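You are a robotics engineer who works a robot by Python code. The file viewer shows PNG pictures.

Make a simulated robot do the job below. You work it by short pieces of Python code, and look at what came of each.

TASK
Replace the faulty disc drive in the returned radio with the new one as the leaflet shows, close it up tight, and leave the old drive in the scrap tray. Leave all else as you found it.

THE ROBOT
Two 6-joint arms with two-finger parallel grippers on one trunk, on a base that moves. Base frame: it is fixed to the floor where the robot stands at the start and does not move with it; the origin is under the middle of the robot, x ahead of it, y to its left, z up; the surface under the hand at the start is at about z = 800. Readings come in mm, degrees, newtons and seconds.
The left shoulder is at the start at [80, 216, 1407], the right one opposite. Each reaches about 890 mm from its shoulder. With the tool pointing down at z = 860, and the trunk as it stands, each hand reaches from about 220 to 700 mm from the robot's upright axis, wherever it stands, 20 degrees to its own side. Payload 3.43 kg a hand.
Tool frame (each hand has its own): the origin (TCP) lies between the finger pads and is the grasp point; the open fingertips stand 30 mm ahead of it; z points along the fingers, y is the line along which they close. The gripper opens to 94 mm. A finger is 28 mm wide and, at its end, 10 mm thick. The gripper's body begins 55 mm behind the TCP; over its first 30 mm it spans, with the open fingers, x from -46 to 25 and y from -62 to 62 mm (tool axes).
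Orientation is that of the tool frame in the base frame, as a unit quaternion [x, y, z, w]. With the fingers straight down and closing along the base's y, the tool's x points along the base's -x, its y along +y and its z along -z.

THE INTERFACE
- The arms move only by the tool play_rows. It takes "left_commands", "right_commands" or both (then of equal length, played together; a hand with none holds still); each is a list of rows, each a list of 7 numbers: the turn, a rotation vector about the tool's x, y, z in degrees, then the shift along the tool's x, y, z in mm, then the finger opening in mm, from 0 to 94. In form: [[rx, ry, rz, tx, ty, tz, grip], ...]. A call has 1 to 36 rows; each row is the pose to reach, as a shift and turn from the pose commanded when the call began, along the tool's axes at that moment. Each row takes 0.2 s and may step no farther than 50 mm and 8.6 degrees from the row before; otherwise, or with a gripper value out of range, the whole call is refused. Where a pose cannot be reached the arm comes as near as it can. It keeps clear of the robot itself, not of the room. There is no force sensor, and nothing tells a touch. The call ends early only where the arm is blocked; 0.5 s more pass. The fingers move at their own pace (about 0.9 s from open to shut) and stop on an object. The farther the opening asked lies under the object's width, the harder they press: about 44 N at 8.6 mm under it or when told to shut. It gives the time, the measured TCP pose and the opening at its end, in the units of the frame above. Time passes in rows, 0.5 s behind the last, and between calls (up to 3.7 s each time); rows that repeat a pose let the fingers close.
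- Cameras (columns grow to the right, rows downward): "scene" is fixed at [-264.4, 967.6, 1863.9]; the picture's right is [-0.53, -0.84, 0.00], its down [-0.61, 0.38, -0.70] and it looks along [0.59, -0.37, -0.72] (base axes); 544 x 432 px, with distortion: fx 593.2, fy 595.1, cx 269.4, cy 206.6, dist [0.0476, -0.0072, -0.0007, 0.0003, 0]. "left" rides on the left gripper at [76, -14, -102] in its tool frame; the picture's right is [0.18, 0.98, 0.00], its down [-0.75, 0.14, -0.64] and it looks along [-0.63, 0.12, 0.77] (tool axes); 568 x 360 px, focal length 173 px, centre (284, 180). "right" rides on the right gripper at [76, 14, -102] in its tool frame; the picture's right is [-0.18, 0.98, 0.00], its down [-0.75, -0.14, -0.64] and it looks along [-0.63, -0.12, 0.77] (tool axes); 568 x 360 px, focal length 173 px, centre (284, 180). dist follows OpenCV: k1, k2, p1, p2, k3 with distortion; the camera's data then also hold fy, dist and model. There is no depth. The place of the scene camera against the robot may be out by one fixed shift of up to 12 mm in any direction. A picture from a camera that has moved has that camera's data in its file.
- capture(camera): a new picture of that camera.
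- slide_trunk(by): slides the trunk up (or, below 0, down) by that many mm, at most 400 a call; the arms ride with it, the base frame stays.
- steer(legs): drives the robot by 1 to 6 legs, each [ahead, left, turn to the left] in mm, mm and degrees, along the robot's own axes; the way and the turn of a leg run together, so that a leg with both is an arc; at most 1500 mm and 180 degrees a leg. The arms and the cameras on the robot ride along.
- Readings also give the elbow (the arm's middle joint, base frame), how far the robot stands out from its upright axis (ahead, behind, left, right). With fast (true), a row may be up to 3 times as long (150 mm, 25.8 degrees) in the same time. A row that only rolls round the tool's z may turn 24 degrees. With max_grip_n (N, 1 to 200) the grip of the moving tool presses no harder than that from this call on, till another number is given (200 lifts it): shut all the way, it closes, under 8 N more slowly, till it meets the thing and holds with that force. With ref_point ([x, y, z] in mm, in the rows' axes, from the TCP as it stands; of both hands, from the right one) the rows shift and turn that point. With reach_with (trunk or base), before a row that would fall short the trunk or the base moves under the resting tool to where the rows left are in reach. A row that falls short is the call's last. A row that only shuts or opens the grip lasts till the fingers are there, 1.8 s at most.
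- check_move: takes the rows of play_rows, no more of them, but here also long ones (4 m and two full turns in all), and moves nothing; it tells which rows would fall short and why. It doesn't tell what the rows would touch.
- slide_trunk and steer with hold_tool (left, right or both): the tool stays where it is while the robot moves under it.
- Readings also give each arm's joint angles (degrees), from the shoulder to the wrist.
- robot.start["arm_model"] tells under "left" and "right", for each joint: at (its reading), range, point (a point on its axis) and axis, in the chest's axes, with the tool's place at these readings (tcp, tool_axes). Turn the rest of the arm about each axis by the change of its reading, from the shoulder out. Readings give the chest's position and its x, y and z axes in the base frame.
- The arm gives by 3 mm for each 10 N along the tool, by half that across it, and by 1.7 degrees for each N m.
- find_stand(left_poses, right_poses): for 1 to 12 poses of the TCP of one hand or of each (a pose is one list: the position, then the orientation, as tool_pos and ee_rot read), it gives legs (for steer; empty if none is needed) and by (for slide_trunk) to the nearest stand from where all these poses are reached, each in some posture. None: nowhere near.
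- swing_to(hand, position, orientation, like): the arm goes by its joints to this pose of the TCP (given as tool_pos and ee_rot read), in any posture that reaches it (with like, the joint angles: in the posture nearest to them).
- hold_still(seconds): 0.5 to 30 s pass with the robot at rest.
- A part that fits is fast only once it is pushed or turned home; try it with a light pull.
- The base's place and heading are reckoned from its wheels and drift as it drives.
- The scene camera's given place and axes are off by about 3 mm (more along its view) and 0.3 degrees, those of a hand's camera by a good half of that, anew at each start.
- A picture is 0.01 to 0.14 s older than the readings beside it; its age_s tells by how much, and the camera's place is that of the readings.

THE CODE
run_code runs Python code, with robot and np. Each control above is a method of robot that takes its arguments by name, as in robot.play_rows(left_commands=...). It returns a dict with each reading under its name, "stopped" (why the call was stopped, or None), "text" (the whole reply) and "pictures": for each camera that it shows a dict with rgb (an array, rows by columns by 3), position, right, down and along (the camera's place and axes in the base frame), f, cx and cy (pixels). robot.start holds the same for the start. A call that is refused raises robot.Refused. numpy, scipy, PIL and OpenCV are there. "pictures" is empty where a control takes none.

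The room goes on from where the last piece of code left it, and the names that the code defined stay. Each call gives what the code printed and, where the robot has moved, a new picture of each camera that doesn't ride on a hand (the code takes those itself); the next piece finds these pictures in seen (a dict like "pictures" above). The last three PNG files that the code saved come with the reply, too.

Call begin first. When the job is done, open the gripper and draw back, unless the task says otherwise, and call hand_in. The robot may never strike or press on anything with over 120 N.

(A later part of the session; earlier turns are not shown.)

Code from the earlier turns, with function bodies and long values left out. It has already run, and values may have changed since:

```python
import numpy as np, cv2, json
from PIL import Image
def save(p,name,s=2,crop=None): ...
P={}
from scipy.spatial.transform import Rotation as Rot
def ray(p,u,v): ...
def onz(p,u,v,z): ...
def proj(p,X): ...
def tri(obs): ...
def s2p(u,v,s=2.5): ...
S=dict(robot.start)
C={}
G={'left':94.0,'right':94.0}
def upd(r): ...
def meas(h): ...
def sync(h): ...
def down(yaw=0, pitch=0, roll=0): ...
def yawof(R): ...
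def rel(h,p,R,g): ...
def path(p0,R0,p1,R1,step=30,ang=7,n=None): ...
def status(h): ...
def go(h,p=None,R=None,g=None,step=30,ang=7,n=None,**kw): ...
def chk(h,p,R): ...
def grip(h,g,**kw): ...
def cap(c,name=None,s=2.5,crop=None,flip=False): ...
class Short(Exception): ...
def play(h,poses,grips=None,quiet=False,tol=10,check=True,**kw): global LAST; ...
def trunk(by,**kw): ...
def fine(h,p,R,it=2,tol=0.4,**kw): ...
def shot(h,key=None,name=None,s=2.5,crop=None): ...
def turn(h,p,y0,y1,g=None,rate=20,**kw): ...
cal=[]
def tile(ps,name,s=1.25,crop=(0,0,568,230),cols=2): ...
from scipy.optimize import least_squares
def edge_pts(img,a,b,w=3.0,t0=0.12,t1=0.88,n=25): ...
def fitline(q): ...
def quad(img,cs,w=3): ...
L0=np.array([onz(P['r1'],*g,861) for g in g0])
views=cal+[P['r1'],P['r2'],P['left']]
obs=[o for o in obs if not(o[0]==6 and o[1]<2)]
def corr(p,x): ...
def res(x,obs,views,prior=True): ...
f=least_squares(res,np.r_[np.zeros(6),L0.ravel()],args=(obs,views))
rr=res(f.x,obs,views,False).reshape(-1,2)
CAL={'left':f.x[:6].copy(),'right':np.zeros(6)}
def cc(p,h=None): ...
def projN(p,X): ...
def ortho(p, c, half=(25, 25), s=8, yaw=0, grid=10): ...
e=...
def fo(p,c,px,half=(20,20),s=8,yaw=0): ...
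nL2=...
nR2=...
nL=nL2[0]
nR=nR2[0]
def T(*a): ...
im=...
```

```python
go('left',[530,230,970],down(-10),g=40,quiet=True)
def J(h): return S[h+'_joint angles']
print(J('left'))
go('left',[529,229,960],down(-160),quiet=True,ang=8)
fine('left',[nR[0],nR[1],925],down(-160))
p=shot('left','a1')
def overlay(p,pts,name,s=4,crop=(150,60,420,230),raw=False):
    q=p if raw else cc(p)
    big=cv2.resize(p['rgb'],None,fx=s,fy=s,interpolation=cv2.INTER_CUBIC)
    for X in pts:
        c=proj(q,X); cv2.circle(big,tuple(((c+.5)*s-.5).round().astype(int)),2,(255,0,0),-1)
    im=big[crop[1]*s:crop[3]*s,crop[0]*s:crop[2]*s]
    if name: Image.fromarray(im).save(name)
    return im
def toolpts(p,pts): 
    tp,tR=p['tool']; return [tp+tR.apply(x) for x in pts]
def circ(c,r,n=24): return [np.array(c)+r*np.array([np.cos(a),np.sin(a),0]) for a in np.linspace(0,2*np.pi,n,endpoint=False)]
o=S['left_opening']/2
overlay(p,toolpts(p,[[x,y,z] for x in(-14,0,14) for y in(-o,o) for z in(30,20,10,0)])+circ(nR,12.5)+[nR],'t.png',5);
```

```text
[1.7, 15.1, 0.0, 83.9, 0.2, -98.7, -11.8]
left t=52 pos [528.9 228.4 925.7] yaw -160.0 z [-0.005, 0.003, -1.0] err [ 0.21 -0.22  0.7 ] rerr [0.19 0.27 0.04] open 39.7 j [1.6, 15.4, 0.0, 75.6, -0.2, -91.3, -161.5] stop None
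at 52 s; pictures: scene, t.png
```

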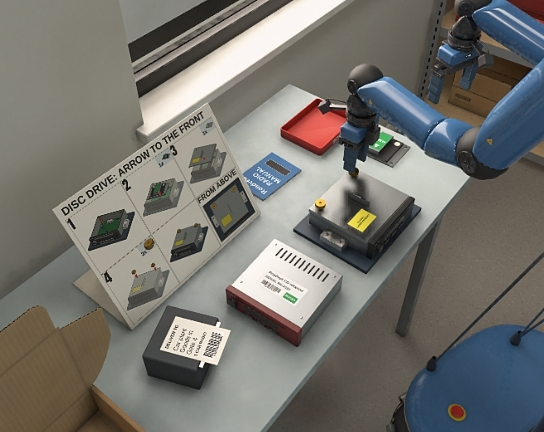

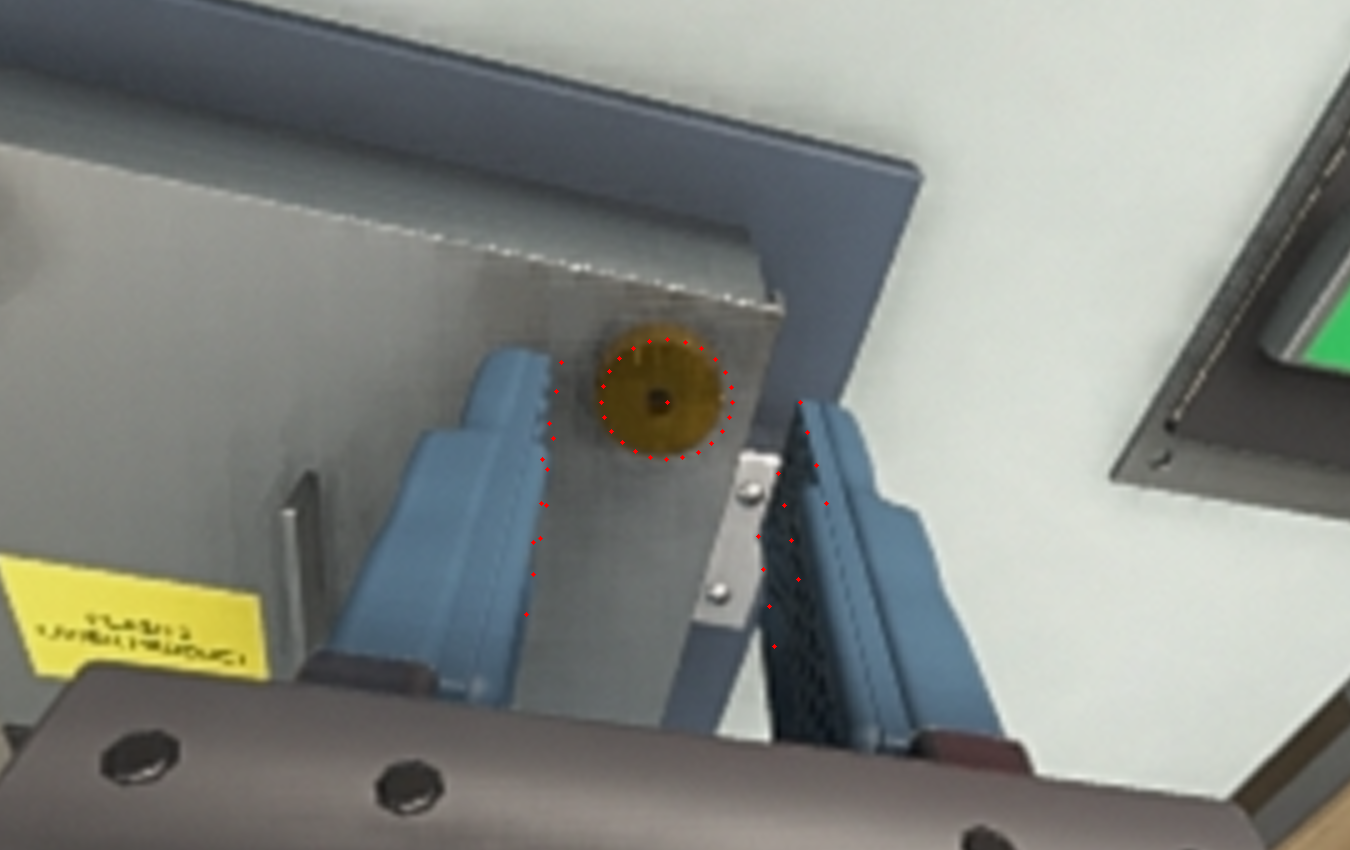

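```python
fine('left',[nR[0],nR[1],895],down(-160),step=10)
shot('left','a2')
grip('left',0,max_grip_n=40)
shot('left','a3')
pz=C['left'][0].copy()
ims=[P['a2'],P['a3']]
for y0 in (-160,-80,0,80):
    turn('left',pz,y0,y0+80,rate=12)
    ims.append(shot('left'))
tile(ims,'t.png',3,(190,90,390,220),2)
```

```text
left t=54 pos [527.1 229.7 894.8] yaw -159.9 z [-0.004, -0.001, -1.0] err [-1.59  1.08 -0.2 ] rerr [-0.04  0.23  0.15] open 39.7 j [1.9, 15.9, 0.0, 69.2, 0.2, -85.3, -161.7] stop None
left t=55 pos [528.1 230.  895. ] yaw -159.9 z [-0.004, -0.001, -1.0] err [-0.59  1.38  0.  ] rerr [-0.04  0.23  0.15] open 22.5 j [1.8, 15.9, 0.0, 69.3, 0.2, -85.3, -161.6] stop None
left t=57 pos [528.2 228.  895.4] yaw -79.8 z [0.002, -0.001, -1.0] err [-0.49 -0.62  0.4 ] rerr [-0.07 -0.09  0.23] open 22.5 j [1.8, 15.8, 0.0, 69.5, 0.2, -85.1, -81.6] stop None
left t=58 pos [529.4 229.5 895. ] yaw -0.0 z [0.002, -0.002, -1.0] err [0.71 0.88 0.  ] rerr [-0.11 -0.11  0.  ] open 22.5 j [1.7, 15.9, 0.0, 69.3, 0.0, -85.1, -1.7] stop None
left t=60 pos [528.6 231.  894.2] yaw 80.2 z [-0.001, 0.002, -1.0] err [-0.09  2.38 -0.8 ] rerr [0.09 0.07 0.18] open 22.5 j [1.7, 15.9, 0.0, 69.3, -0.1, -85.2, 78.5] stop None
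left t=62 pos [527.5 229.5 895.8] yaw 160.1 z [-0.002, 0.0, -1.0] err [-1.19  0.88  0.8 ] rerr [0.02 0.11 0.08] open 22.5 j [1.8, 15.9, 0.0, 69.4, 0.0, -85.4, 158.4] stop None
at 62 s; pictures: scene, t.png
```

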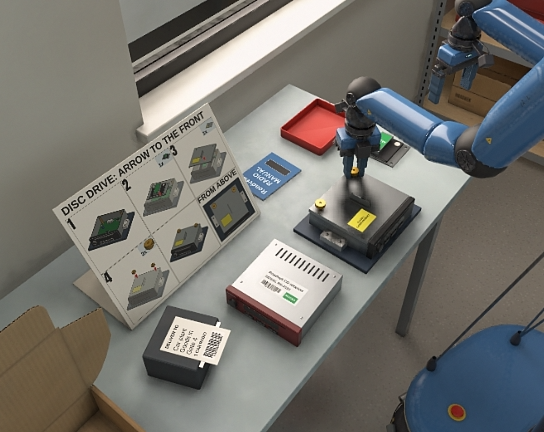

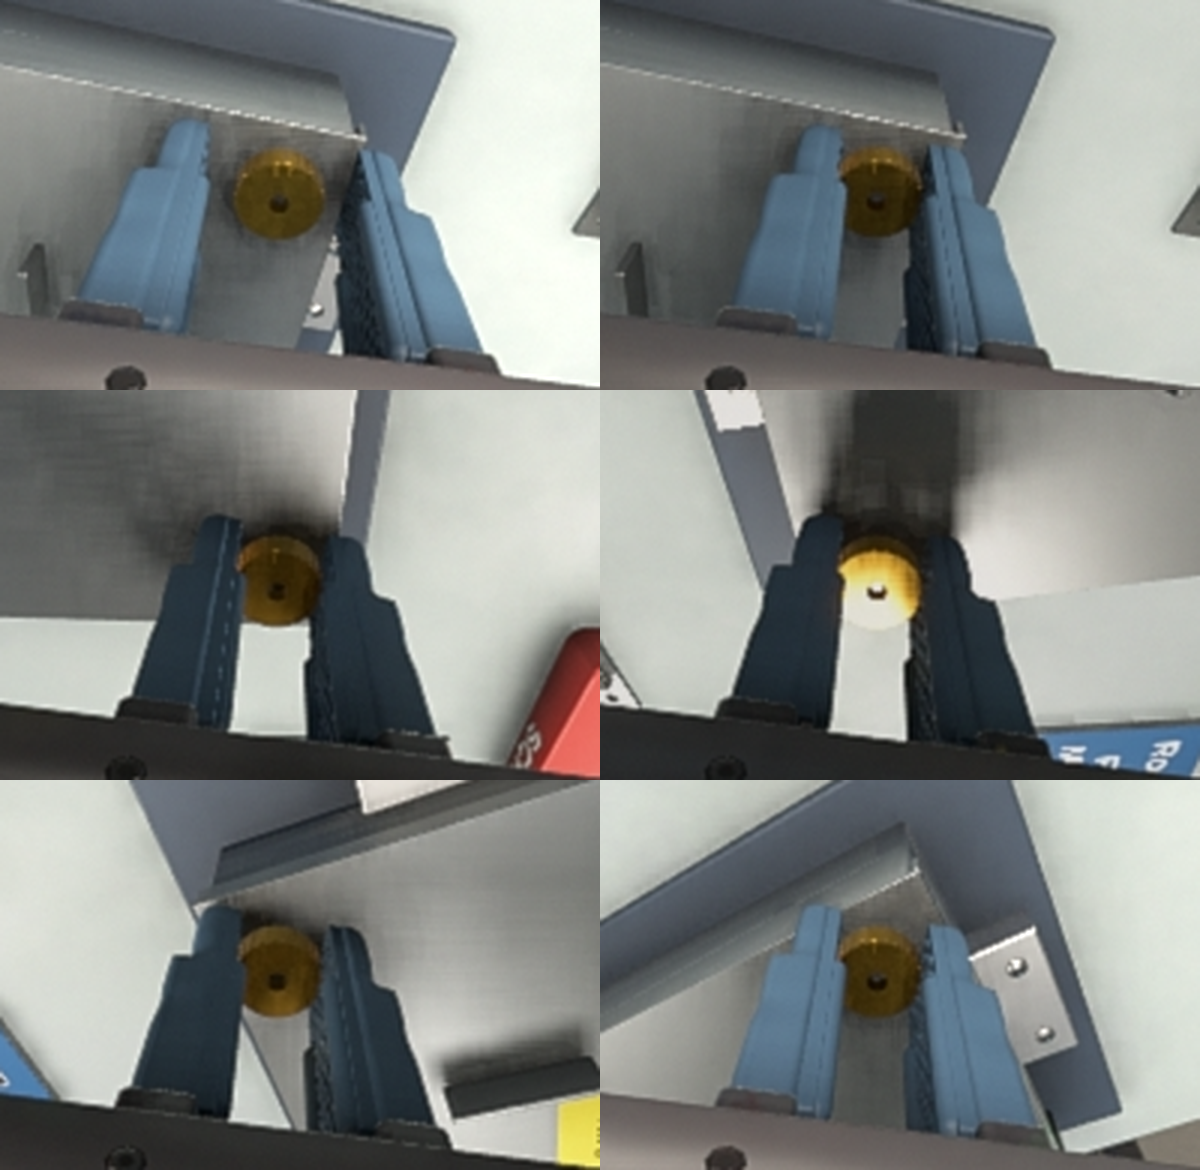

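```python
a=shot('left')
go('left',pz+[0,0,3],step=1.5)
b=shot('left')
def flow(a,b,box):
    x0,y0,x1,y1=box
    A=cv2.cvtColor(a['rgb'],cv2.COLOR_RGB2GRAY).astype(np.float32);B=cv2.cvtColor(b['rgb'],cv2.COLOR_RGB2GRAY).astype(np.float32)
    W=np.array([[1,0,x0],[0,1,y0]],np.float32)
    try:
        c,W=cv2.findTransformECC(A[y0:y1,x0:x1],B,W,cv2.MOTION_TRANSLATION,(3,100,1e-5),None,3)
    except Exception as e: return None
    return np.round([W[0,2]-x0,W[1,2]-y0,c],2)
def camshift(a,b,z=801,mask=None):
    # estimates true camera translation between two same-orientation pictures from a horizontal plane
    pass
print('nut',flow(a,b,(272,140,294,168)),'bracket',flow(a,b,(312,135,352,190)),'corner',flow(a,b,(265,100,305,130)))
for X in ([528,229,861],[528,229,875]):
    q=cc(a);print(proj(q,np.array(X)-[0,0,1])-proj(q,X))
tile([a,b],'t.png',3.5,(190,90,390,220),2)
```

```text
left t=62 pos [527.5 229.5 895.9] yaw 160.1 z [-0.004, -0.001, -1.0] err [-1.19  0.88 -2.1 ] rerr [-0.07  0.25  0.08] open 22.5 j [1.7, 15.7, 0.0, 69.7, 0.0, -85.6, 158.4] stop None
nut [ 0.13 -0.02  1.  ] bracket [-0.03  0.01  1.  ] corner [-0.06 -0.02  1.  ]
[-0.01 -0.57]
[-0.01 -0.66]
at 62 s; pictures: scene, t.png
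```

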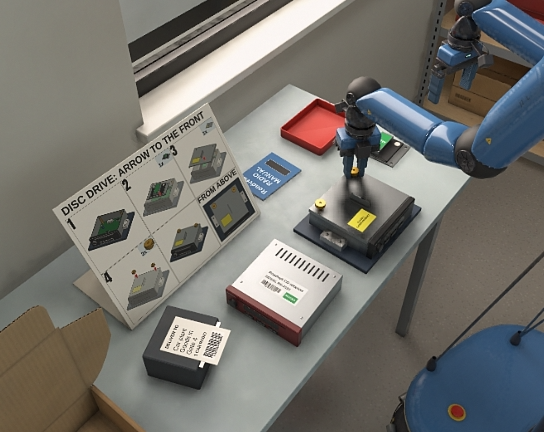

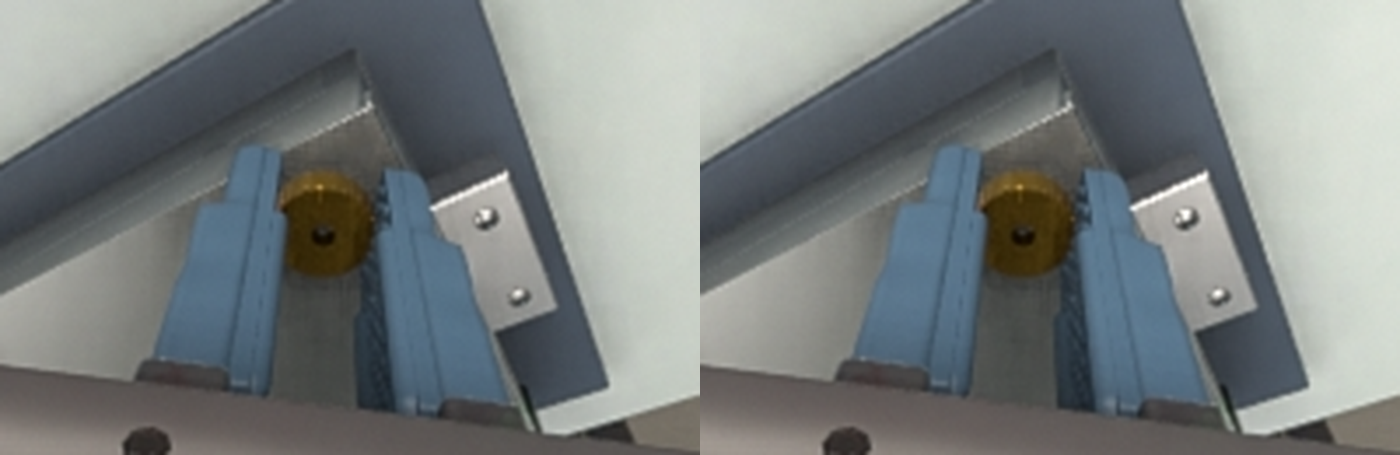

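```python
go('left',pz+[0,0,0.5],quiet=True)
grip('left',38,quiet=True)
turn('left',pz,160,-160,rate=22)
b=shot('left')
a=P['a2']
print('nut',flow(a,b,(268,138,298,170)),'corner',flow(a,b,(280,100,345,134)),'hole',flow(a,b,(277,151,290,165)))
tile([a,b],'t.png',3.5,(190,90,390,220),2)
```

```text
Traceback (most recent call last):
  File "code18", line 4, in <module>
    turn('left',pz,160,-160,rate=22)
    ~~~~^^^^^^^^^^^^^^^^^^^^^^^^^^^^
  File "code9", line 20, in turn
    return play(h,poses,[G[h] if g is None else g]*n,**kw)
  File "code7", line 14, in play
    if not r['text'].startswith('every row is in reach'): raise Short('check: '+r['text'])
                                                          ^^^^^^^^^^^^^^^^^^^^^^^^^^^^^^^^
Short: check: left hand would fall short: row 9, 10, 11, 12, 13, 14, 15 (row 9: joint 6 at its end (1 is at the shoulder); short by 2.0 mm and 153.0 degrees; another posture of the arm reaches the last pose; with reach_with the robot looks for a place from which the rows are in reach)
at 65 s; pictures: scene
```

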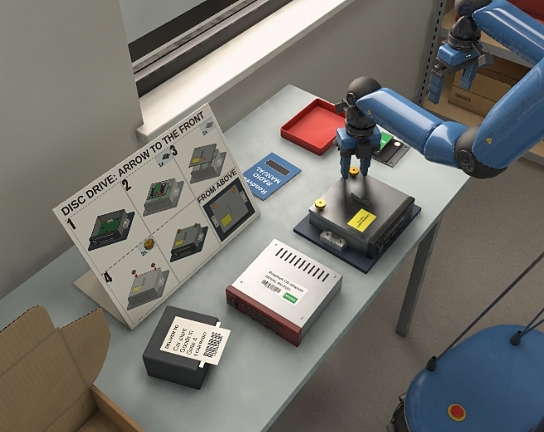

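```python
def play(h,poses,grips=None,quiet=False,tol=10,check=True,**kw):
    global LAST
    if grips is None: grips=[G[h]]*len(poses)
    i=0
    while i<len(poses):
        ch=[];j=i;cum=0;Rp=C[h][1]
        while j<len(poses) and j-i<36:
            cum+=np.degrees((Rp.inv()*poses[j][1]).magnitude());Rp=poses[j][1]
            if cum>175: break
            ch.append(rel(h,poses[j][0],poses[j][1],grips[j]));j+=1
        if check:
            r=robot.check_move(**{h+'_commands':ch})
            if not r['text'].startswith('every row is in reach'): raise Short('check: '+r['text'])
        r=upd(robot.play_rows(**{h+'_commands':ch},**kw)); LAST=r
        C[h]=(np.array(poses[j-1][0],float),poses[j-1][1]);G[h]=grips[j-1]
        p,R=meas(h); ERR[h].append(np.r_[p-C[h][0],(R*C[h][1].inv()).as_rotvec(degrees=True)])
        if r['stopped'] or 'short' in r['text'] or np.linalg.norm(p-C[h][0])>tol:
            status(h);print(r['text'])
            if r['stopped'] or 'short' in r['text']: sync(h)
            raise Short(str(r['stopped']))
        i=j
    if not quiet: status(h)
    return True
ERR={'left':[],'right':[]}
turn('left',pz,160,-160,rate=22)
b=shot('left')
a=P['a2']
print('nut',flow(a,b,(268,138,298,170)),'corner',flow(a,b,(280,100,345,134)),'hole',flow(a,b,(277,151,290,165)))
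tile([a,b],'t.png',3.5,(190,90,390,220),2)
```

```text
left t=68 pos [527.9 230.4 894.7] yaw -160.0 z [-0.003, 0.004, -1.0] err [-0.79  1.78 -0.3 ] rerr [0.21 0.15 0.04] open 37.6 j [1.7, 15.8, 0.0, 69.5, -0.1, -85.4, -161.7] stop None
nut [-0.09 -0.64  0.97] corner [ 0.35 -0.81  1.  ] hole [ 0.19 -0.4   0.98]
at 69 s; pictures: scene, t.png
```

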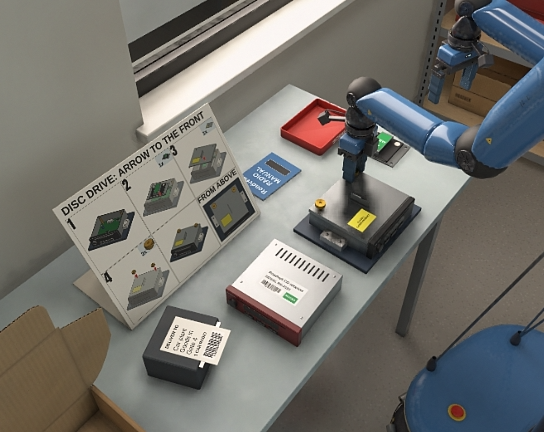

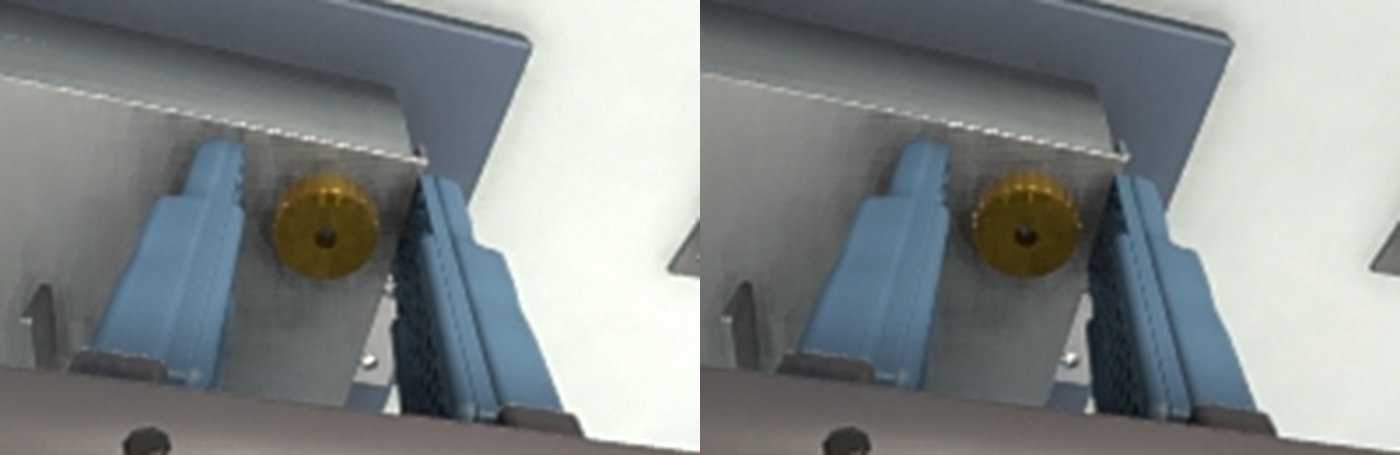

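```python
import time;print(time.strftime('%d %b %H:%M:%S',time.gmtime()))
def unstroke(pz,y0=-160,y1=160,rise=0.6):
    h='left'
    grip(h,0,max_grip_n=40,quiet=True)
    w=S['left_opening']
    turn(h,pz+[0,0,rise],y0,y1,rate=16,quiet=True)
    z0=meas(h)[0][2];a=shot(h)
    go(h,pz+[0,0,rise+3],step=1.5,quiet=True)
    z1=meas(h)[0][2];b=shot(h)
    print('open',w,S['left_opening'],'z',z0,z1,'nut',flow(a,b,(272,140,294,168)),'bg',flow(a,b,(230,85,330,128)))
    return z1-z0,a,b
def back(pz,y0=160,y1=-160,g=38):
    go('left',pz,quiet=True);grip('left',g,quiet=True)
    turn('left',pz,y0,y1,rate=22,quiet=True)
    return shot('left')
strokesR=1
ims=[]
for k in range(2):
    d,a,b=unstroke(pz);strokesR+=1
    ims.append(b)
    if d>1.3: print('free?');break
    pz=pz+[0,0,0.6]
    b=back(pz);a=P['a2'];ims.append(b)
    print('corner',flow(a,b,(280,100,345,134)),'hole',flow(a,b,(277,151,290,165)))
tile(ims,'t.png',3.5,(190,90,390,220),2)
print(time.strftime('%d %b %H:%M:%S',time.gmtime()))
```

```text
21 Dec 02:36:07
open 22.3 22.1 z 894.6 894.7 nut [ 0.24 -0.06  1.  ] bg [-0.16 -0.07  1.  ]
corner [-0.69 -0.58  1.  ] hole [-0.71 -0.26  0.98]
open 22.6 22.6 z 896.7 896.7 nut [ 0.14 -0.06  0.99] bg [-0.06  0.03  1.  ]
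corner [-0.91 -0.71  1.  ] hole [-0.97 -0.03  0.98]
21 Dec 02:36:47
at 92 s; pictures: scene, t.png
```

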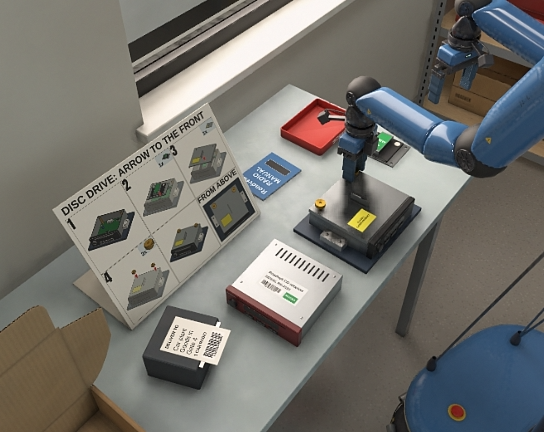

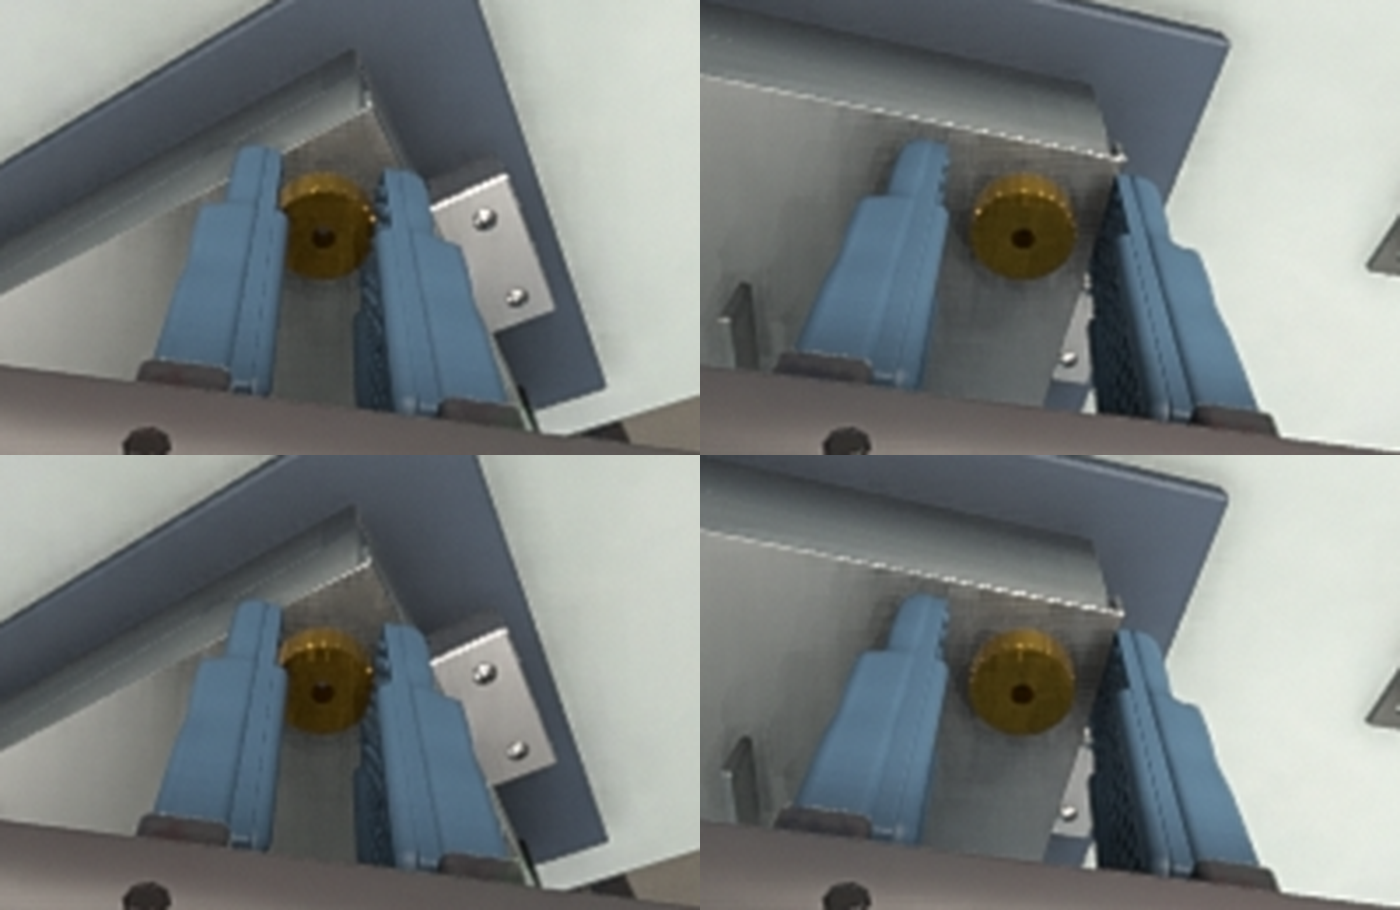

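```python
ims=[]
for k in range(3):
    d,a,b=unstroke(pz,rise=0.45);strokesR+=1
    ims.append(b)
    if d>1.3: print('free?');break
    pz=pz+[0,0,0.45]
    b=back(pz);a=P['a2'];ims.append(b)
    print('dz',pz[2]-895,'edge',flow(a,b,(285,122,320,138)),'hole',flow(a,b,(277,151,290,165)))
tile(ims,'t.png',3.5,(190,90,390,220),2)
print(strokesR,np.mean(ERR['left'],0))
```

```text
open 22.7 22.7 z 897.2 897.2 nut [ 0.18 -0.02  1.  ] bg [-0.07  0.    1.  ]
dz 1.650000000000091 edge [-0.45 -0.95  0.99] hole [-0.19  0.58  0.96]
open 22.5 21.8 z 896.8 899.9 nut [ 0.24 -0.06  0.99] bg [-0.25 -0.29  1.  ]
free?
5 [-0.64  0.74 -0.19 -0.06  0.08  0.04]
at 109 s; pictures: scene, t.png
```

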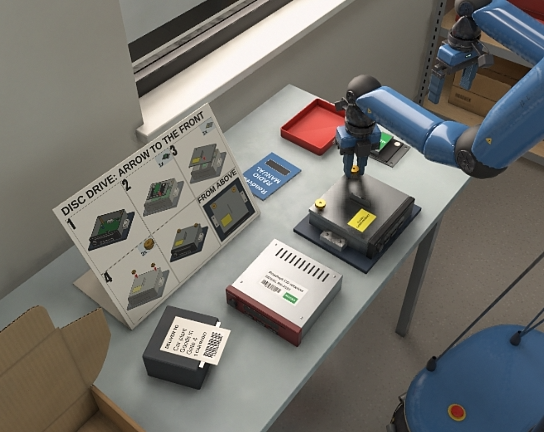

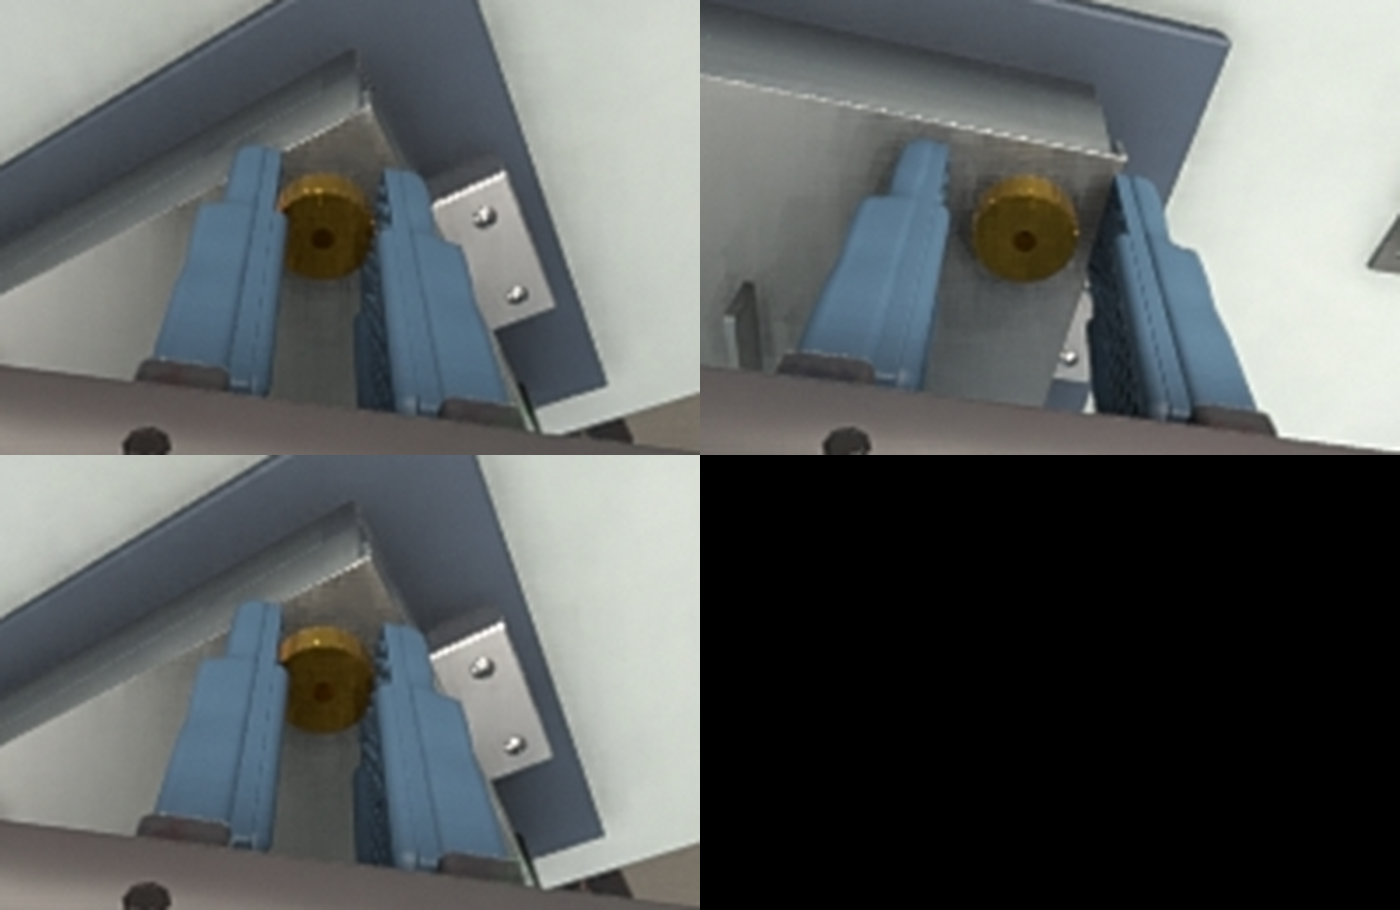

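```python
print(C['left'][0])
ims=[shot('left')]
zR_free=C['left'][0][2]-3
for dz in (3,4,12):
    go('left',C['left'][0]+[0,0,dz],step=3)
    ims.append(shot('left'))
    if abs(ERR['left'][-1][2])>2.2: print('held');break
tile(ims,'t.png',3.5,(190,90,390,220),2)
P['nutRheld']=ims[-1]
```

```text
[528.69 228.62 900.1 ]
left t=110 pos [528.4 229.6 902.1] yaw 160.1 z [-0.0, -0.002, -1.0] err [-0.29  0.98 -1.  ] rerr [-0.11  0.02  0.08] open 21.8 j [1.8, 15.7, 0.0, 71.0, 0.1, -86.8, 158.3] stop None
left t=111 pos [527.4 228.1 906.5] yaw 160.1 z [0.0, -0.0, -1.0] err [-1.29 -0.52 -0.6 ] rerr [-0.   -0.    0.08] open 21.8 j [1.8, 15.4, 0.0, 72.2, 0.1, -87.7, 158.4] stop None
left t=112 pos [528.1 229.7 919.7] yaw 160.1 z [-0.0, -0.002, -1.0] err [-0.59  1.08  0.6 ] rerr [-0.11  0.02  0.08] open 21.8 j [1.9, 15.2, 0.0, 74.8, 0.1, -90.0, 158.3] stop None
at 112 s; pictures: scene, t.png
```

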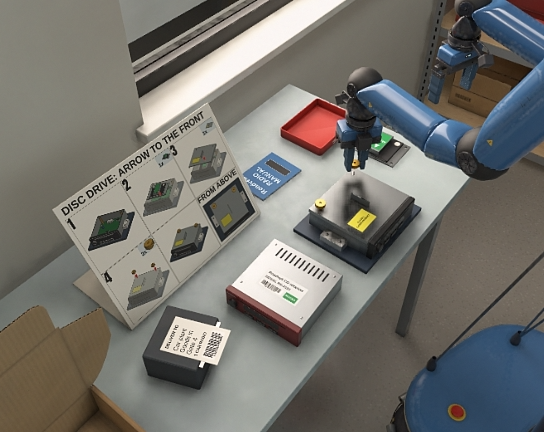

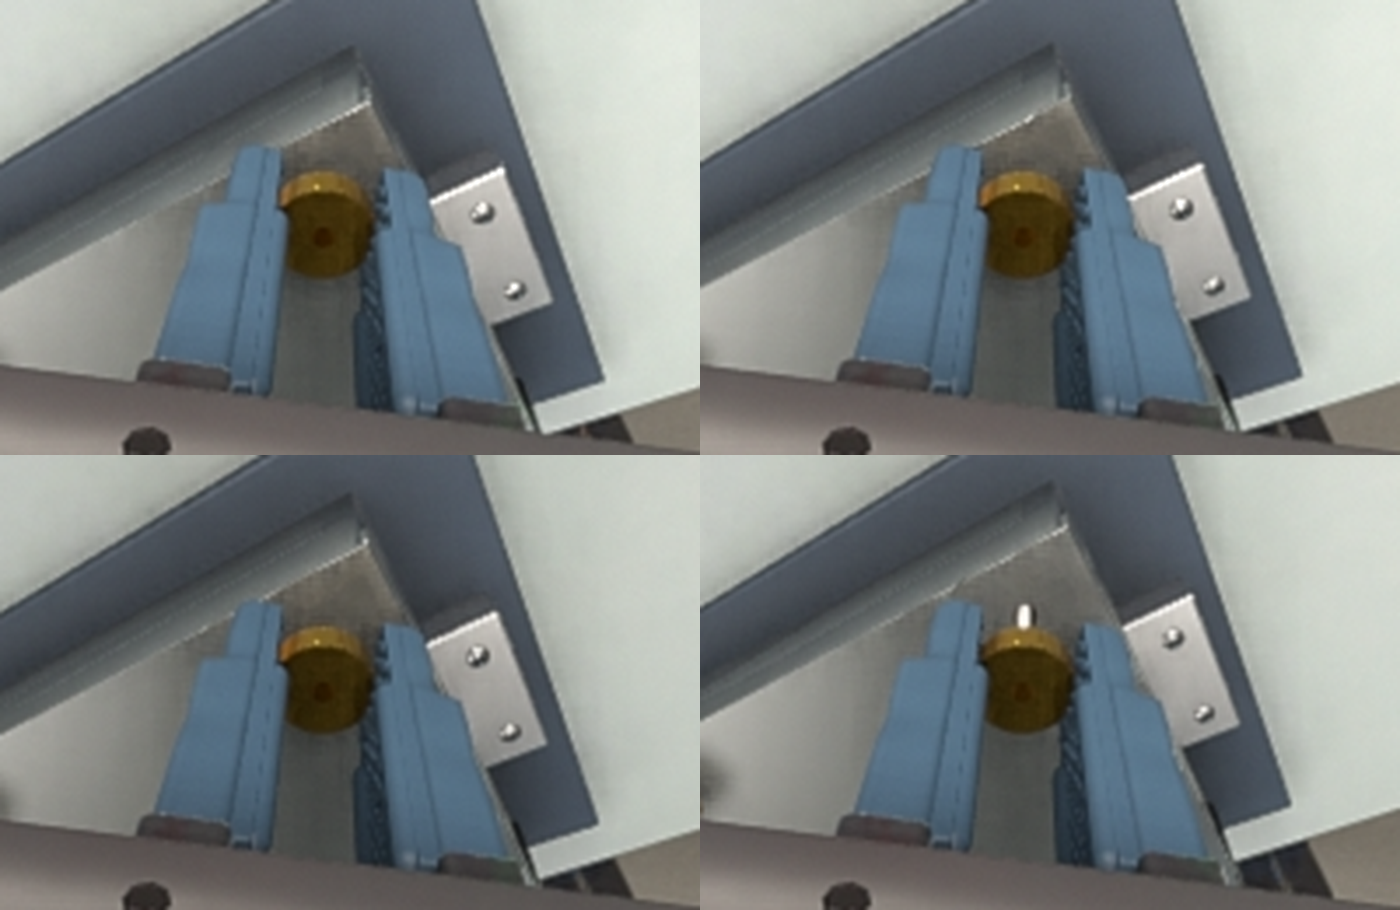

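```python
REF={'R':ims,'Rpos':np.array([528.69,228.62,897.1])}
TH=18.2;ea=np.array([np.cos(np.radians(TH)),np.sin(np.radians(TH)),0]);eb=np.array([-ea[1],ea[0],0])
def AB(a,b,z): return a*ea+b*eb+[0,0,z]
def ab(X): return np.array([X@ea,X@eb,X[2]])
go('left',C['left'][0]+[0,0,20],quiet=True)
turn('left',C['left'][0],160,TH,rate=16,quiet=True)
REF['R18']=shot('left',name='l1.png',s=4,crop=(150,60,420,230))
spotR=AB(662,50,833.4)
go('left',[*spotR[:2],940],quiet=True)
go('left',spotR+[0,0,10],step=20)
for dz in (4,2,0,-1.5):
    go('left',spotR+[0,0,dz],step=2)
shot('left',name='l2.png',s=4,crop=(150,60,420,230));
```

```text
Traceback (most recent call last):
  File "code23", line 11, in <module>
    go('left',spotR+[0,0,10],step=20)
    ~~^^^^^^^^^^^^^^^^^^^^^^^^^^^^^^^
  File "code3", line 46, in go
    return play(h,ps,[G[h] if g is None else g]*len(ps),**kw)
  File "code19", line 14, in play
    if not r['text'].startswith('every row is in reach'): raise Short('check: '+r['text'])
                                                          ^^^^^^^^^^^^^^^^^^^^^^^^^^^^^^^^
Short: check: left hand would fall short: row 4, 5 (row 4: the arm is stretched; short by 7.0 mm and 0.0 degrees; the last pose is in reach with the trunk moved by -150.0 mm; with reach_with the robot looks for a place from which the rows are in reach)
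at 116 s; pictures: scene, l1.png
```

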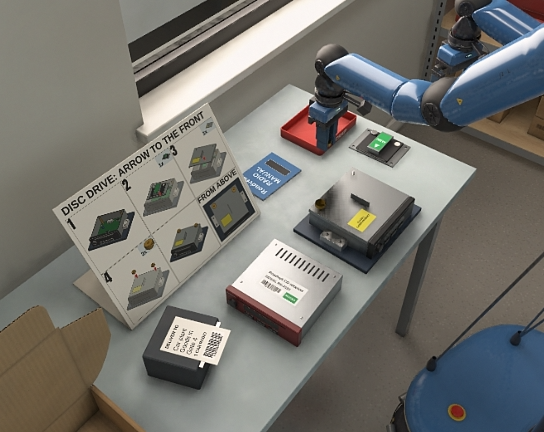

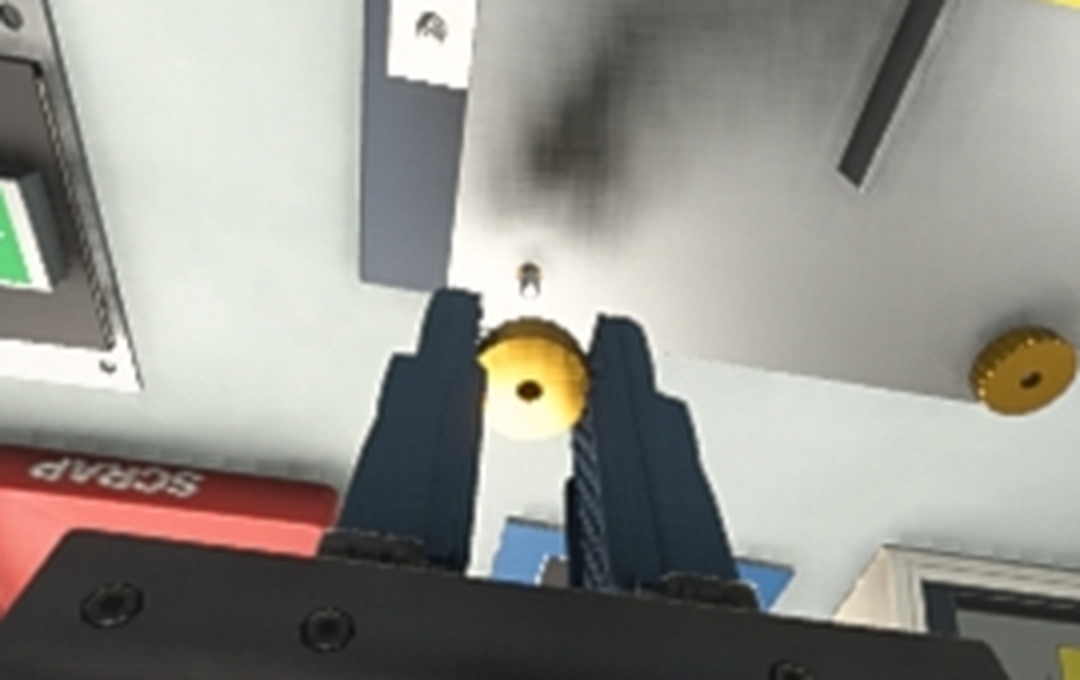

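```python
def trunk(by):
    z0=S['chest position'][2]
    r=upd(robot.slide_trunk(by=by)); print('chest',z0,S['chest position'],r['stopped'])
    for h in C: C[h]=(C[h][0]+[0,0,by],C[h][1]); status(h); ERR[h].clear()
print(S['chest position'])
go('left',[*spotR[:2],1000],quiet=True)
trunk(-95)
go('left',spotR+[0,0,30],step=20)
go('left',spotR+[0,0,10],step=10)
for dz in (4,2,0,-1.5):
    go('left',spotR+[0,0,dz],step=2)
shot('left',name='l2.png',s=4,crop=(150,60,420,230));
```

```text
[-0.8, 0.2, 1502.3]
chest 1503.0 [0.0, 1.0, 1409.2] None
left t=119 pos [610.6 255.6 906.1] yaw 18.4 z [-0.002, -0.0, -1.0] err [-2.66  1.34  1.1 ] rerr [-0.02  0.11  0.22] open 21.8 j [4.2, 30.1, 0.0, 65.7, 0.0, -96.0, 14.1] stop None
right t=119 pos [518.9 -41.1 935.5] yaw -0.0 z [-0.002, 0.0, -1.0] err [-1.1 -1.1  0.5] rerr [0.   0.11 0.  ] open 93.8 j [-21.8, 20.0, 0.0, 87.3, 0.0, -107.3, 21.8] stop None
left t=120 pos [612.4 255.2 863.3] yaw 18.4 z [-0.002, -0.0, -1.0] err [-0.86  0.94 -0.1 ] rerr [-0.02  0.11  0.22] open 21.8 j [4.2, 30.8, 0.0, 57.0, 0.0, -87.9, 14.1] stop None
left t=120 pos [611.9 254.6 842.3] yaw 18.4 z [-0.002, -0.0, -1.0] err [-1.36  0.34 -1.1 ] rerr [-0.02  0.11  0.22] open 21.8 j [4.2, 31.6, 0.0, 52.0, 0.0, -83.8, 14.2] stop None
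left t=121 pos [612.5 256.  836.6] yaw 18.4 z [-0.002, -0.0, -1.0] err [-0.76  1.74 -0.8 ] rerr [-0.02  0.11  0.22] open 21.8 j [4.2, 32.0, 0.0, 50.3, 0.0, -82.4, 14.2] stop None
left t=122 pos [611.1 256.4 833.9] yaw 18.4 z [-0.002, -0.0, -1.0] err [-2.16  2.14 -1.5 ] rerr [-0.02  0.11  0.22] open 21.8 j [4.3, 32.1, 0.0, 49.7, 0.0, -81.9, 14.1] stop None
left t=122 pos [612.6 255.3 832.3] yaw 18.4 z [-0.002, 0.002, -1.0] err [-0.66  1.04 -1.1 ] rerr [0.1  0.13 0.22] open 21.8 j [4.2, 32.3, 0.0, 49.0, 0.0, -81.3, 14.1] stop None
left t=123 pos [612.3 256.1 831. ] yaw 18.4 z [-0.002, -0.0, -1.0] err [-0.96  1.84 -0.9 ] rerr [-0.02  0.11  0.22] open 21.8 j [4.2, 32.5, 0.0, 48.5, 0.0, -81.0, 14.1] stop None
at 123 s; pictures: scene, l2.png
```

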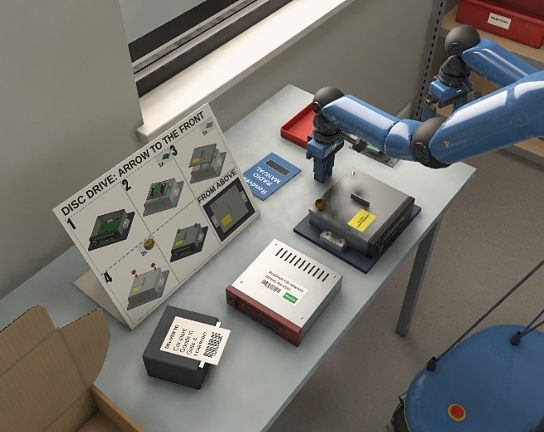

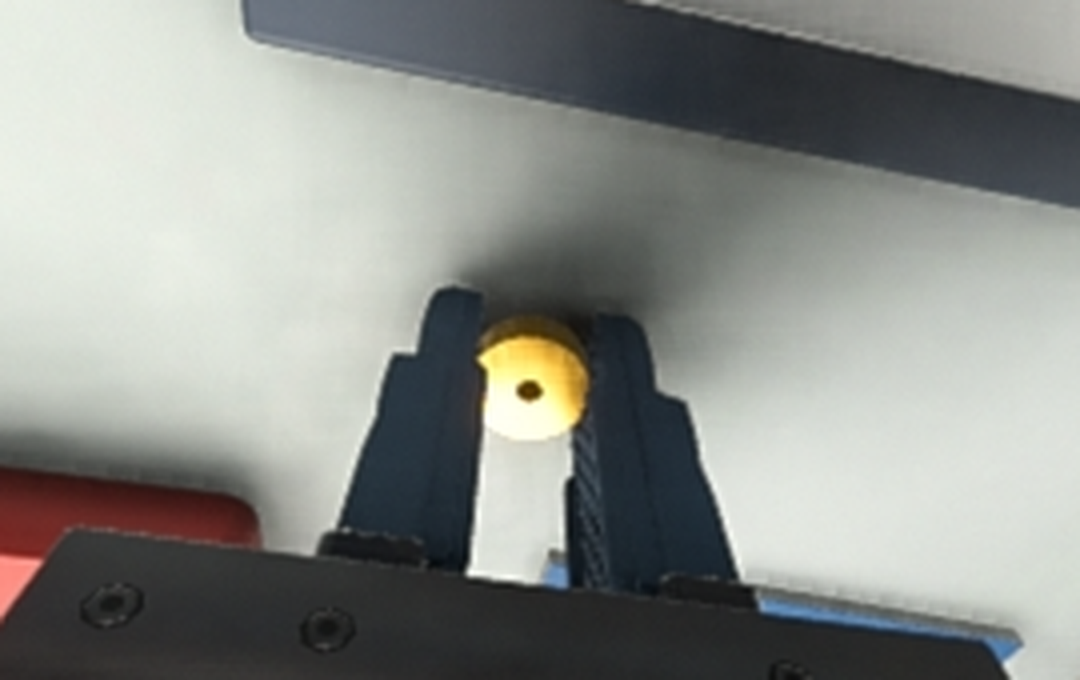

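```python
prev=shot('left')
for dz in (-3,-4.5,-6):
    go('left',spotR+[0,0,dz],step=2)
    cur=shot('left');print(flow(prev,cur,(200,45,260,85)),flow(prev,cur,(375,200,415,225)),flow(prev,cur,(272,140,294,168)),S['left_elbow'],S['chest position']);prev=cur
    if ERR['left'][-1][2]>1.0: break
```

```text
left t=124 pos [611.1 254.5 830.4] yaw 18.3 z [0.0, 0.0, -1.0] err [-2.16  0.24  0.  ] rerr [0.  0.  0.1] open 21.8 j [4.2, 32.5, 0.0, 48.2, 0.0, -80.7, 14.1] stop None
[0.27 0.8  1.  ] [0.66 0.6  1.  ] [ 0.06 -0.04  1.  ] [304.4, 230.0, 1124.7] [-0.2, -0.2, 1408.2]
left t=124 pos [611.1 254.5 830.4] yaw 18.3 z [0.0, 0.0, -1.0] err [-2.16  0.24  1.5 ] rerr [0.  0.  0.1] open 21.8 j [4.3, 32.5, 0.0, 48.2, 0.0, -80.6, 14.1] stop None
[-0.14  0.01  1.  ] [-0.06 -0.06  1.  ] [ 0.04 -0.03  1.  ] [304.4, 230.0, 1124.7] [-0.5, -0.5, 1408.3]
at 124 s; pictures: scene
```

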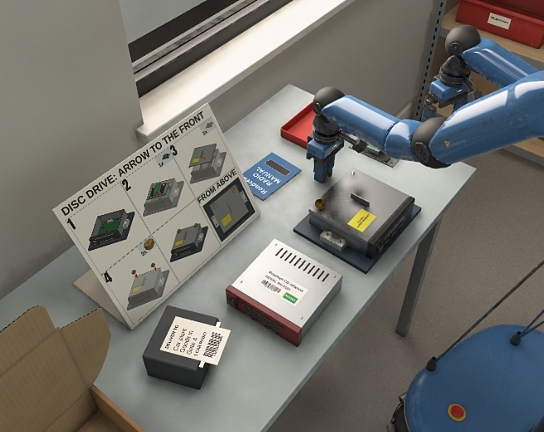

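```python
spotR=spotR+[0,0,-2.4]
go('left',spotR,quiet=True)
grip('left',38)
a=shot('left','spotR')
go('left',spotR+[0,0,30],step=10,quiet=True)
b=shot('left')
go('left',[*spotR[:2],935],quiet=True)
off=np.mean(ERR['left'],0);print(off)
go('left',[nL[0],nL[1],935],quiet=True)
turn('left',C['left'][0],TH,-145,rate=20)
go('left',[nL[0],nL[1],915],step=10)
p=shot('left','b1')
tile([a,b],'t.png',3.5,(190,90,390,220),2)
overlay(p,circ(nL,12)+[nL],'l1.png',5);
```

```text
left t=126 pos [612.1 255.1 831.2] yaw 18.4 z [-0.002, -0.0, -1.0] err [-1.16  0.84  0.2 ] rerr [-0.02  0.11  0.22] open 38.3 j [4.3, 32.4, 0.0, 48.3, 0.0, -80.8, 14.1] stop None
[-1.36  1.04 -0.55 -0.    0.07  0.2 ]
left t=132 pos [483.7 363.9 935.5] yaw -145.0 z [-0.001, -0.003, -1.0] err [-1.08  1.61  0.5 ] rerr [-0.14  0.07  0.02] open 38.3 j [20.2, 13.1, 0.0, 97.0, 0.1, -110.3, -165.1] stop None
left t=133 pos [482.9 364.  913.5] yaw -145.0 z [-0.004, -0.001, -1.0] err [-1.88  1.71 -1.5 ] rerr [-0.07  0.22  0.02] open 38.3 j [20.2, 12.5, 0.0, 94.1, 0.1, -106.8, -165.0] stop None
at 133 s; pictures: scene, t.png, l1.png
```

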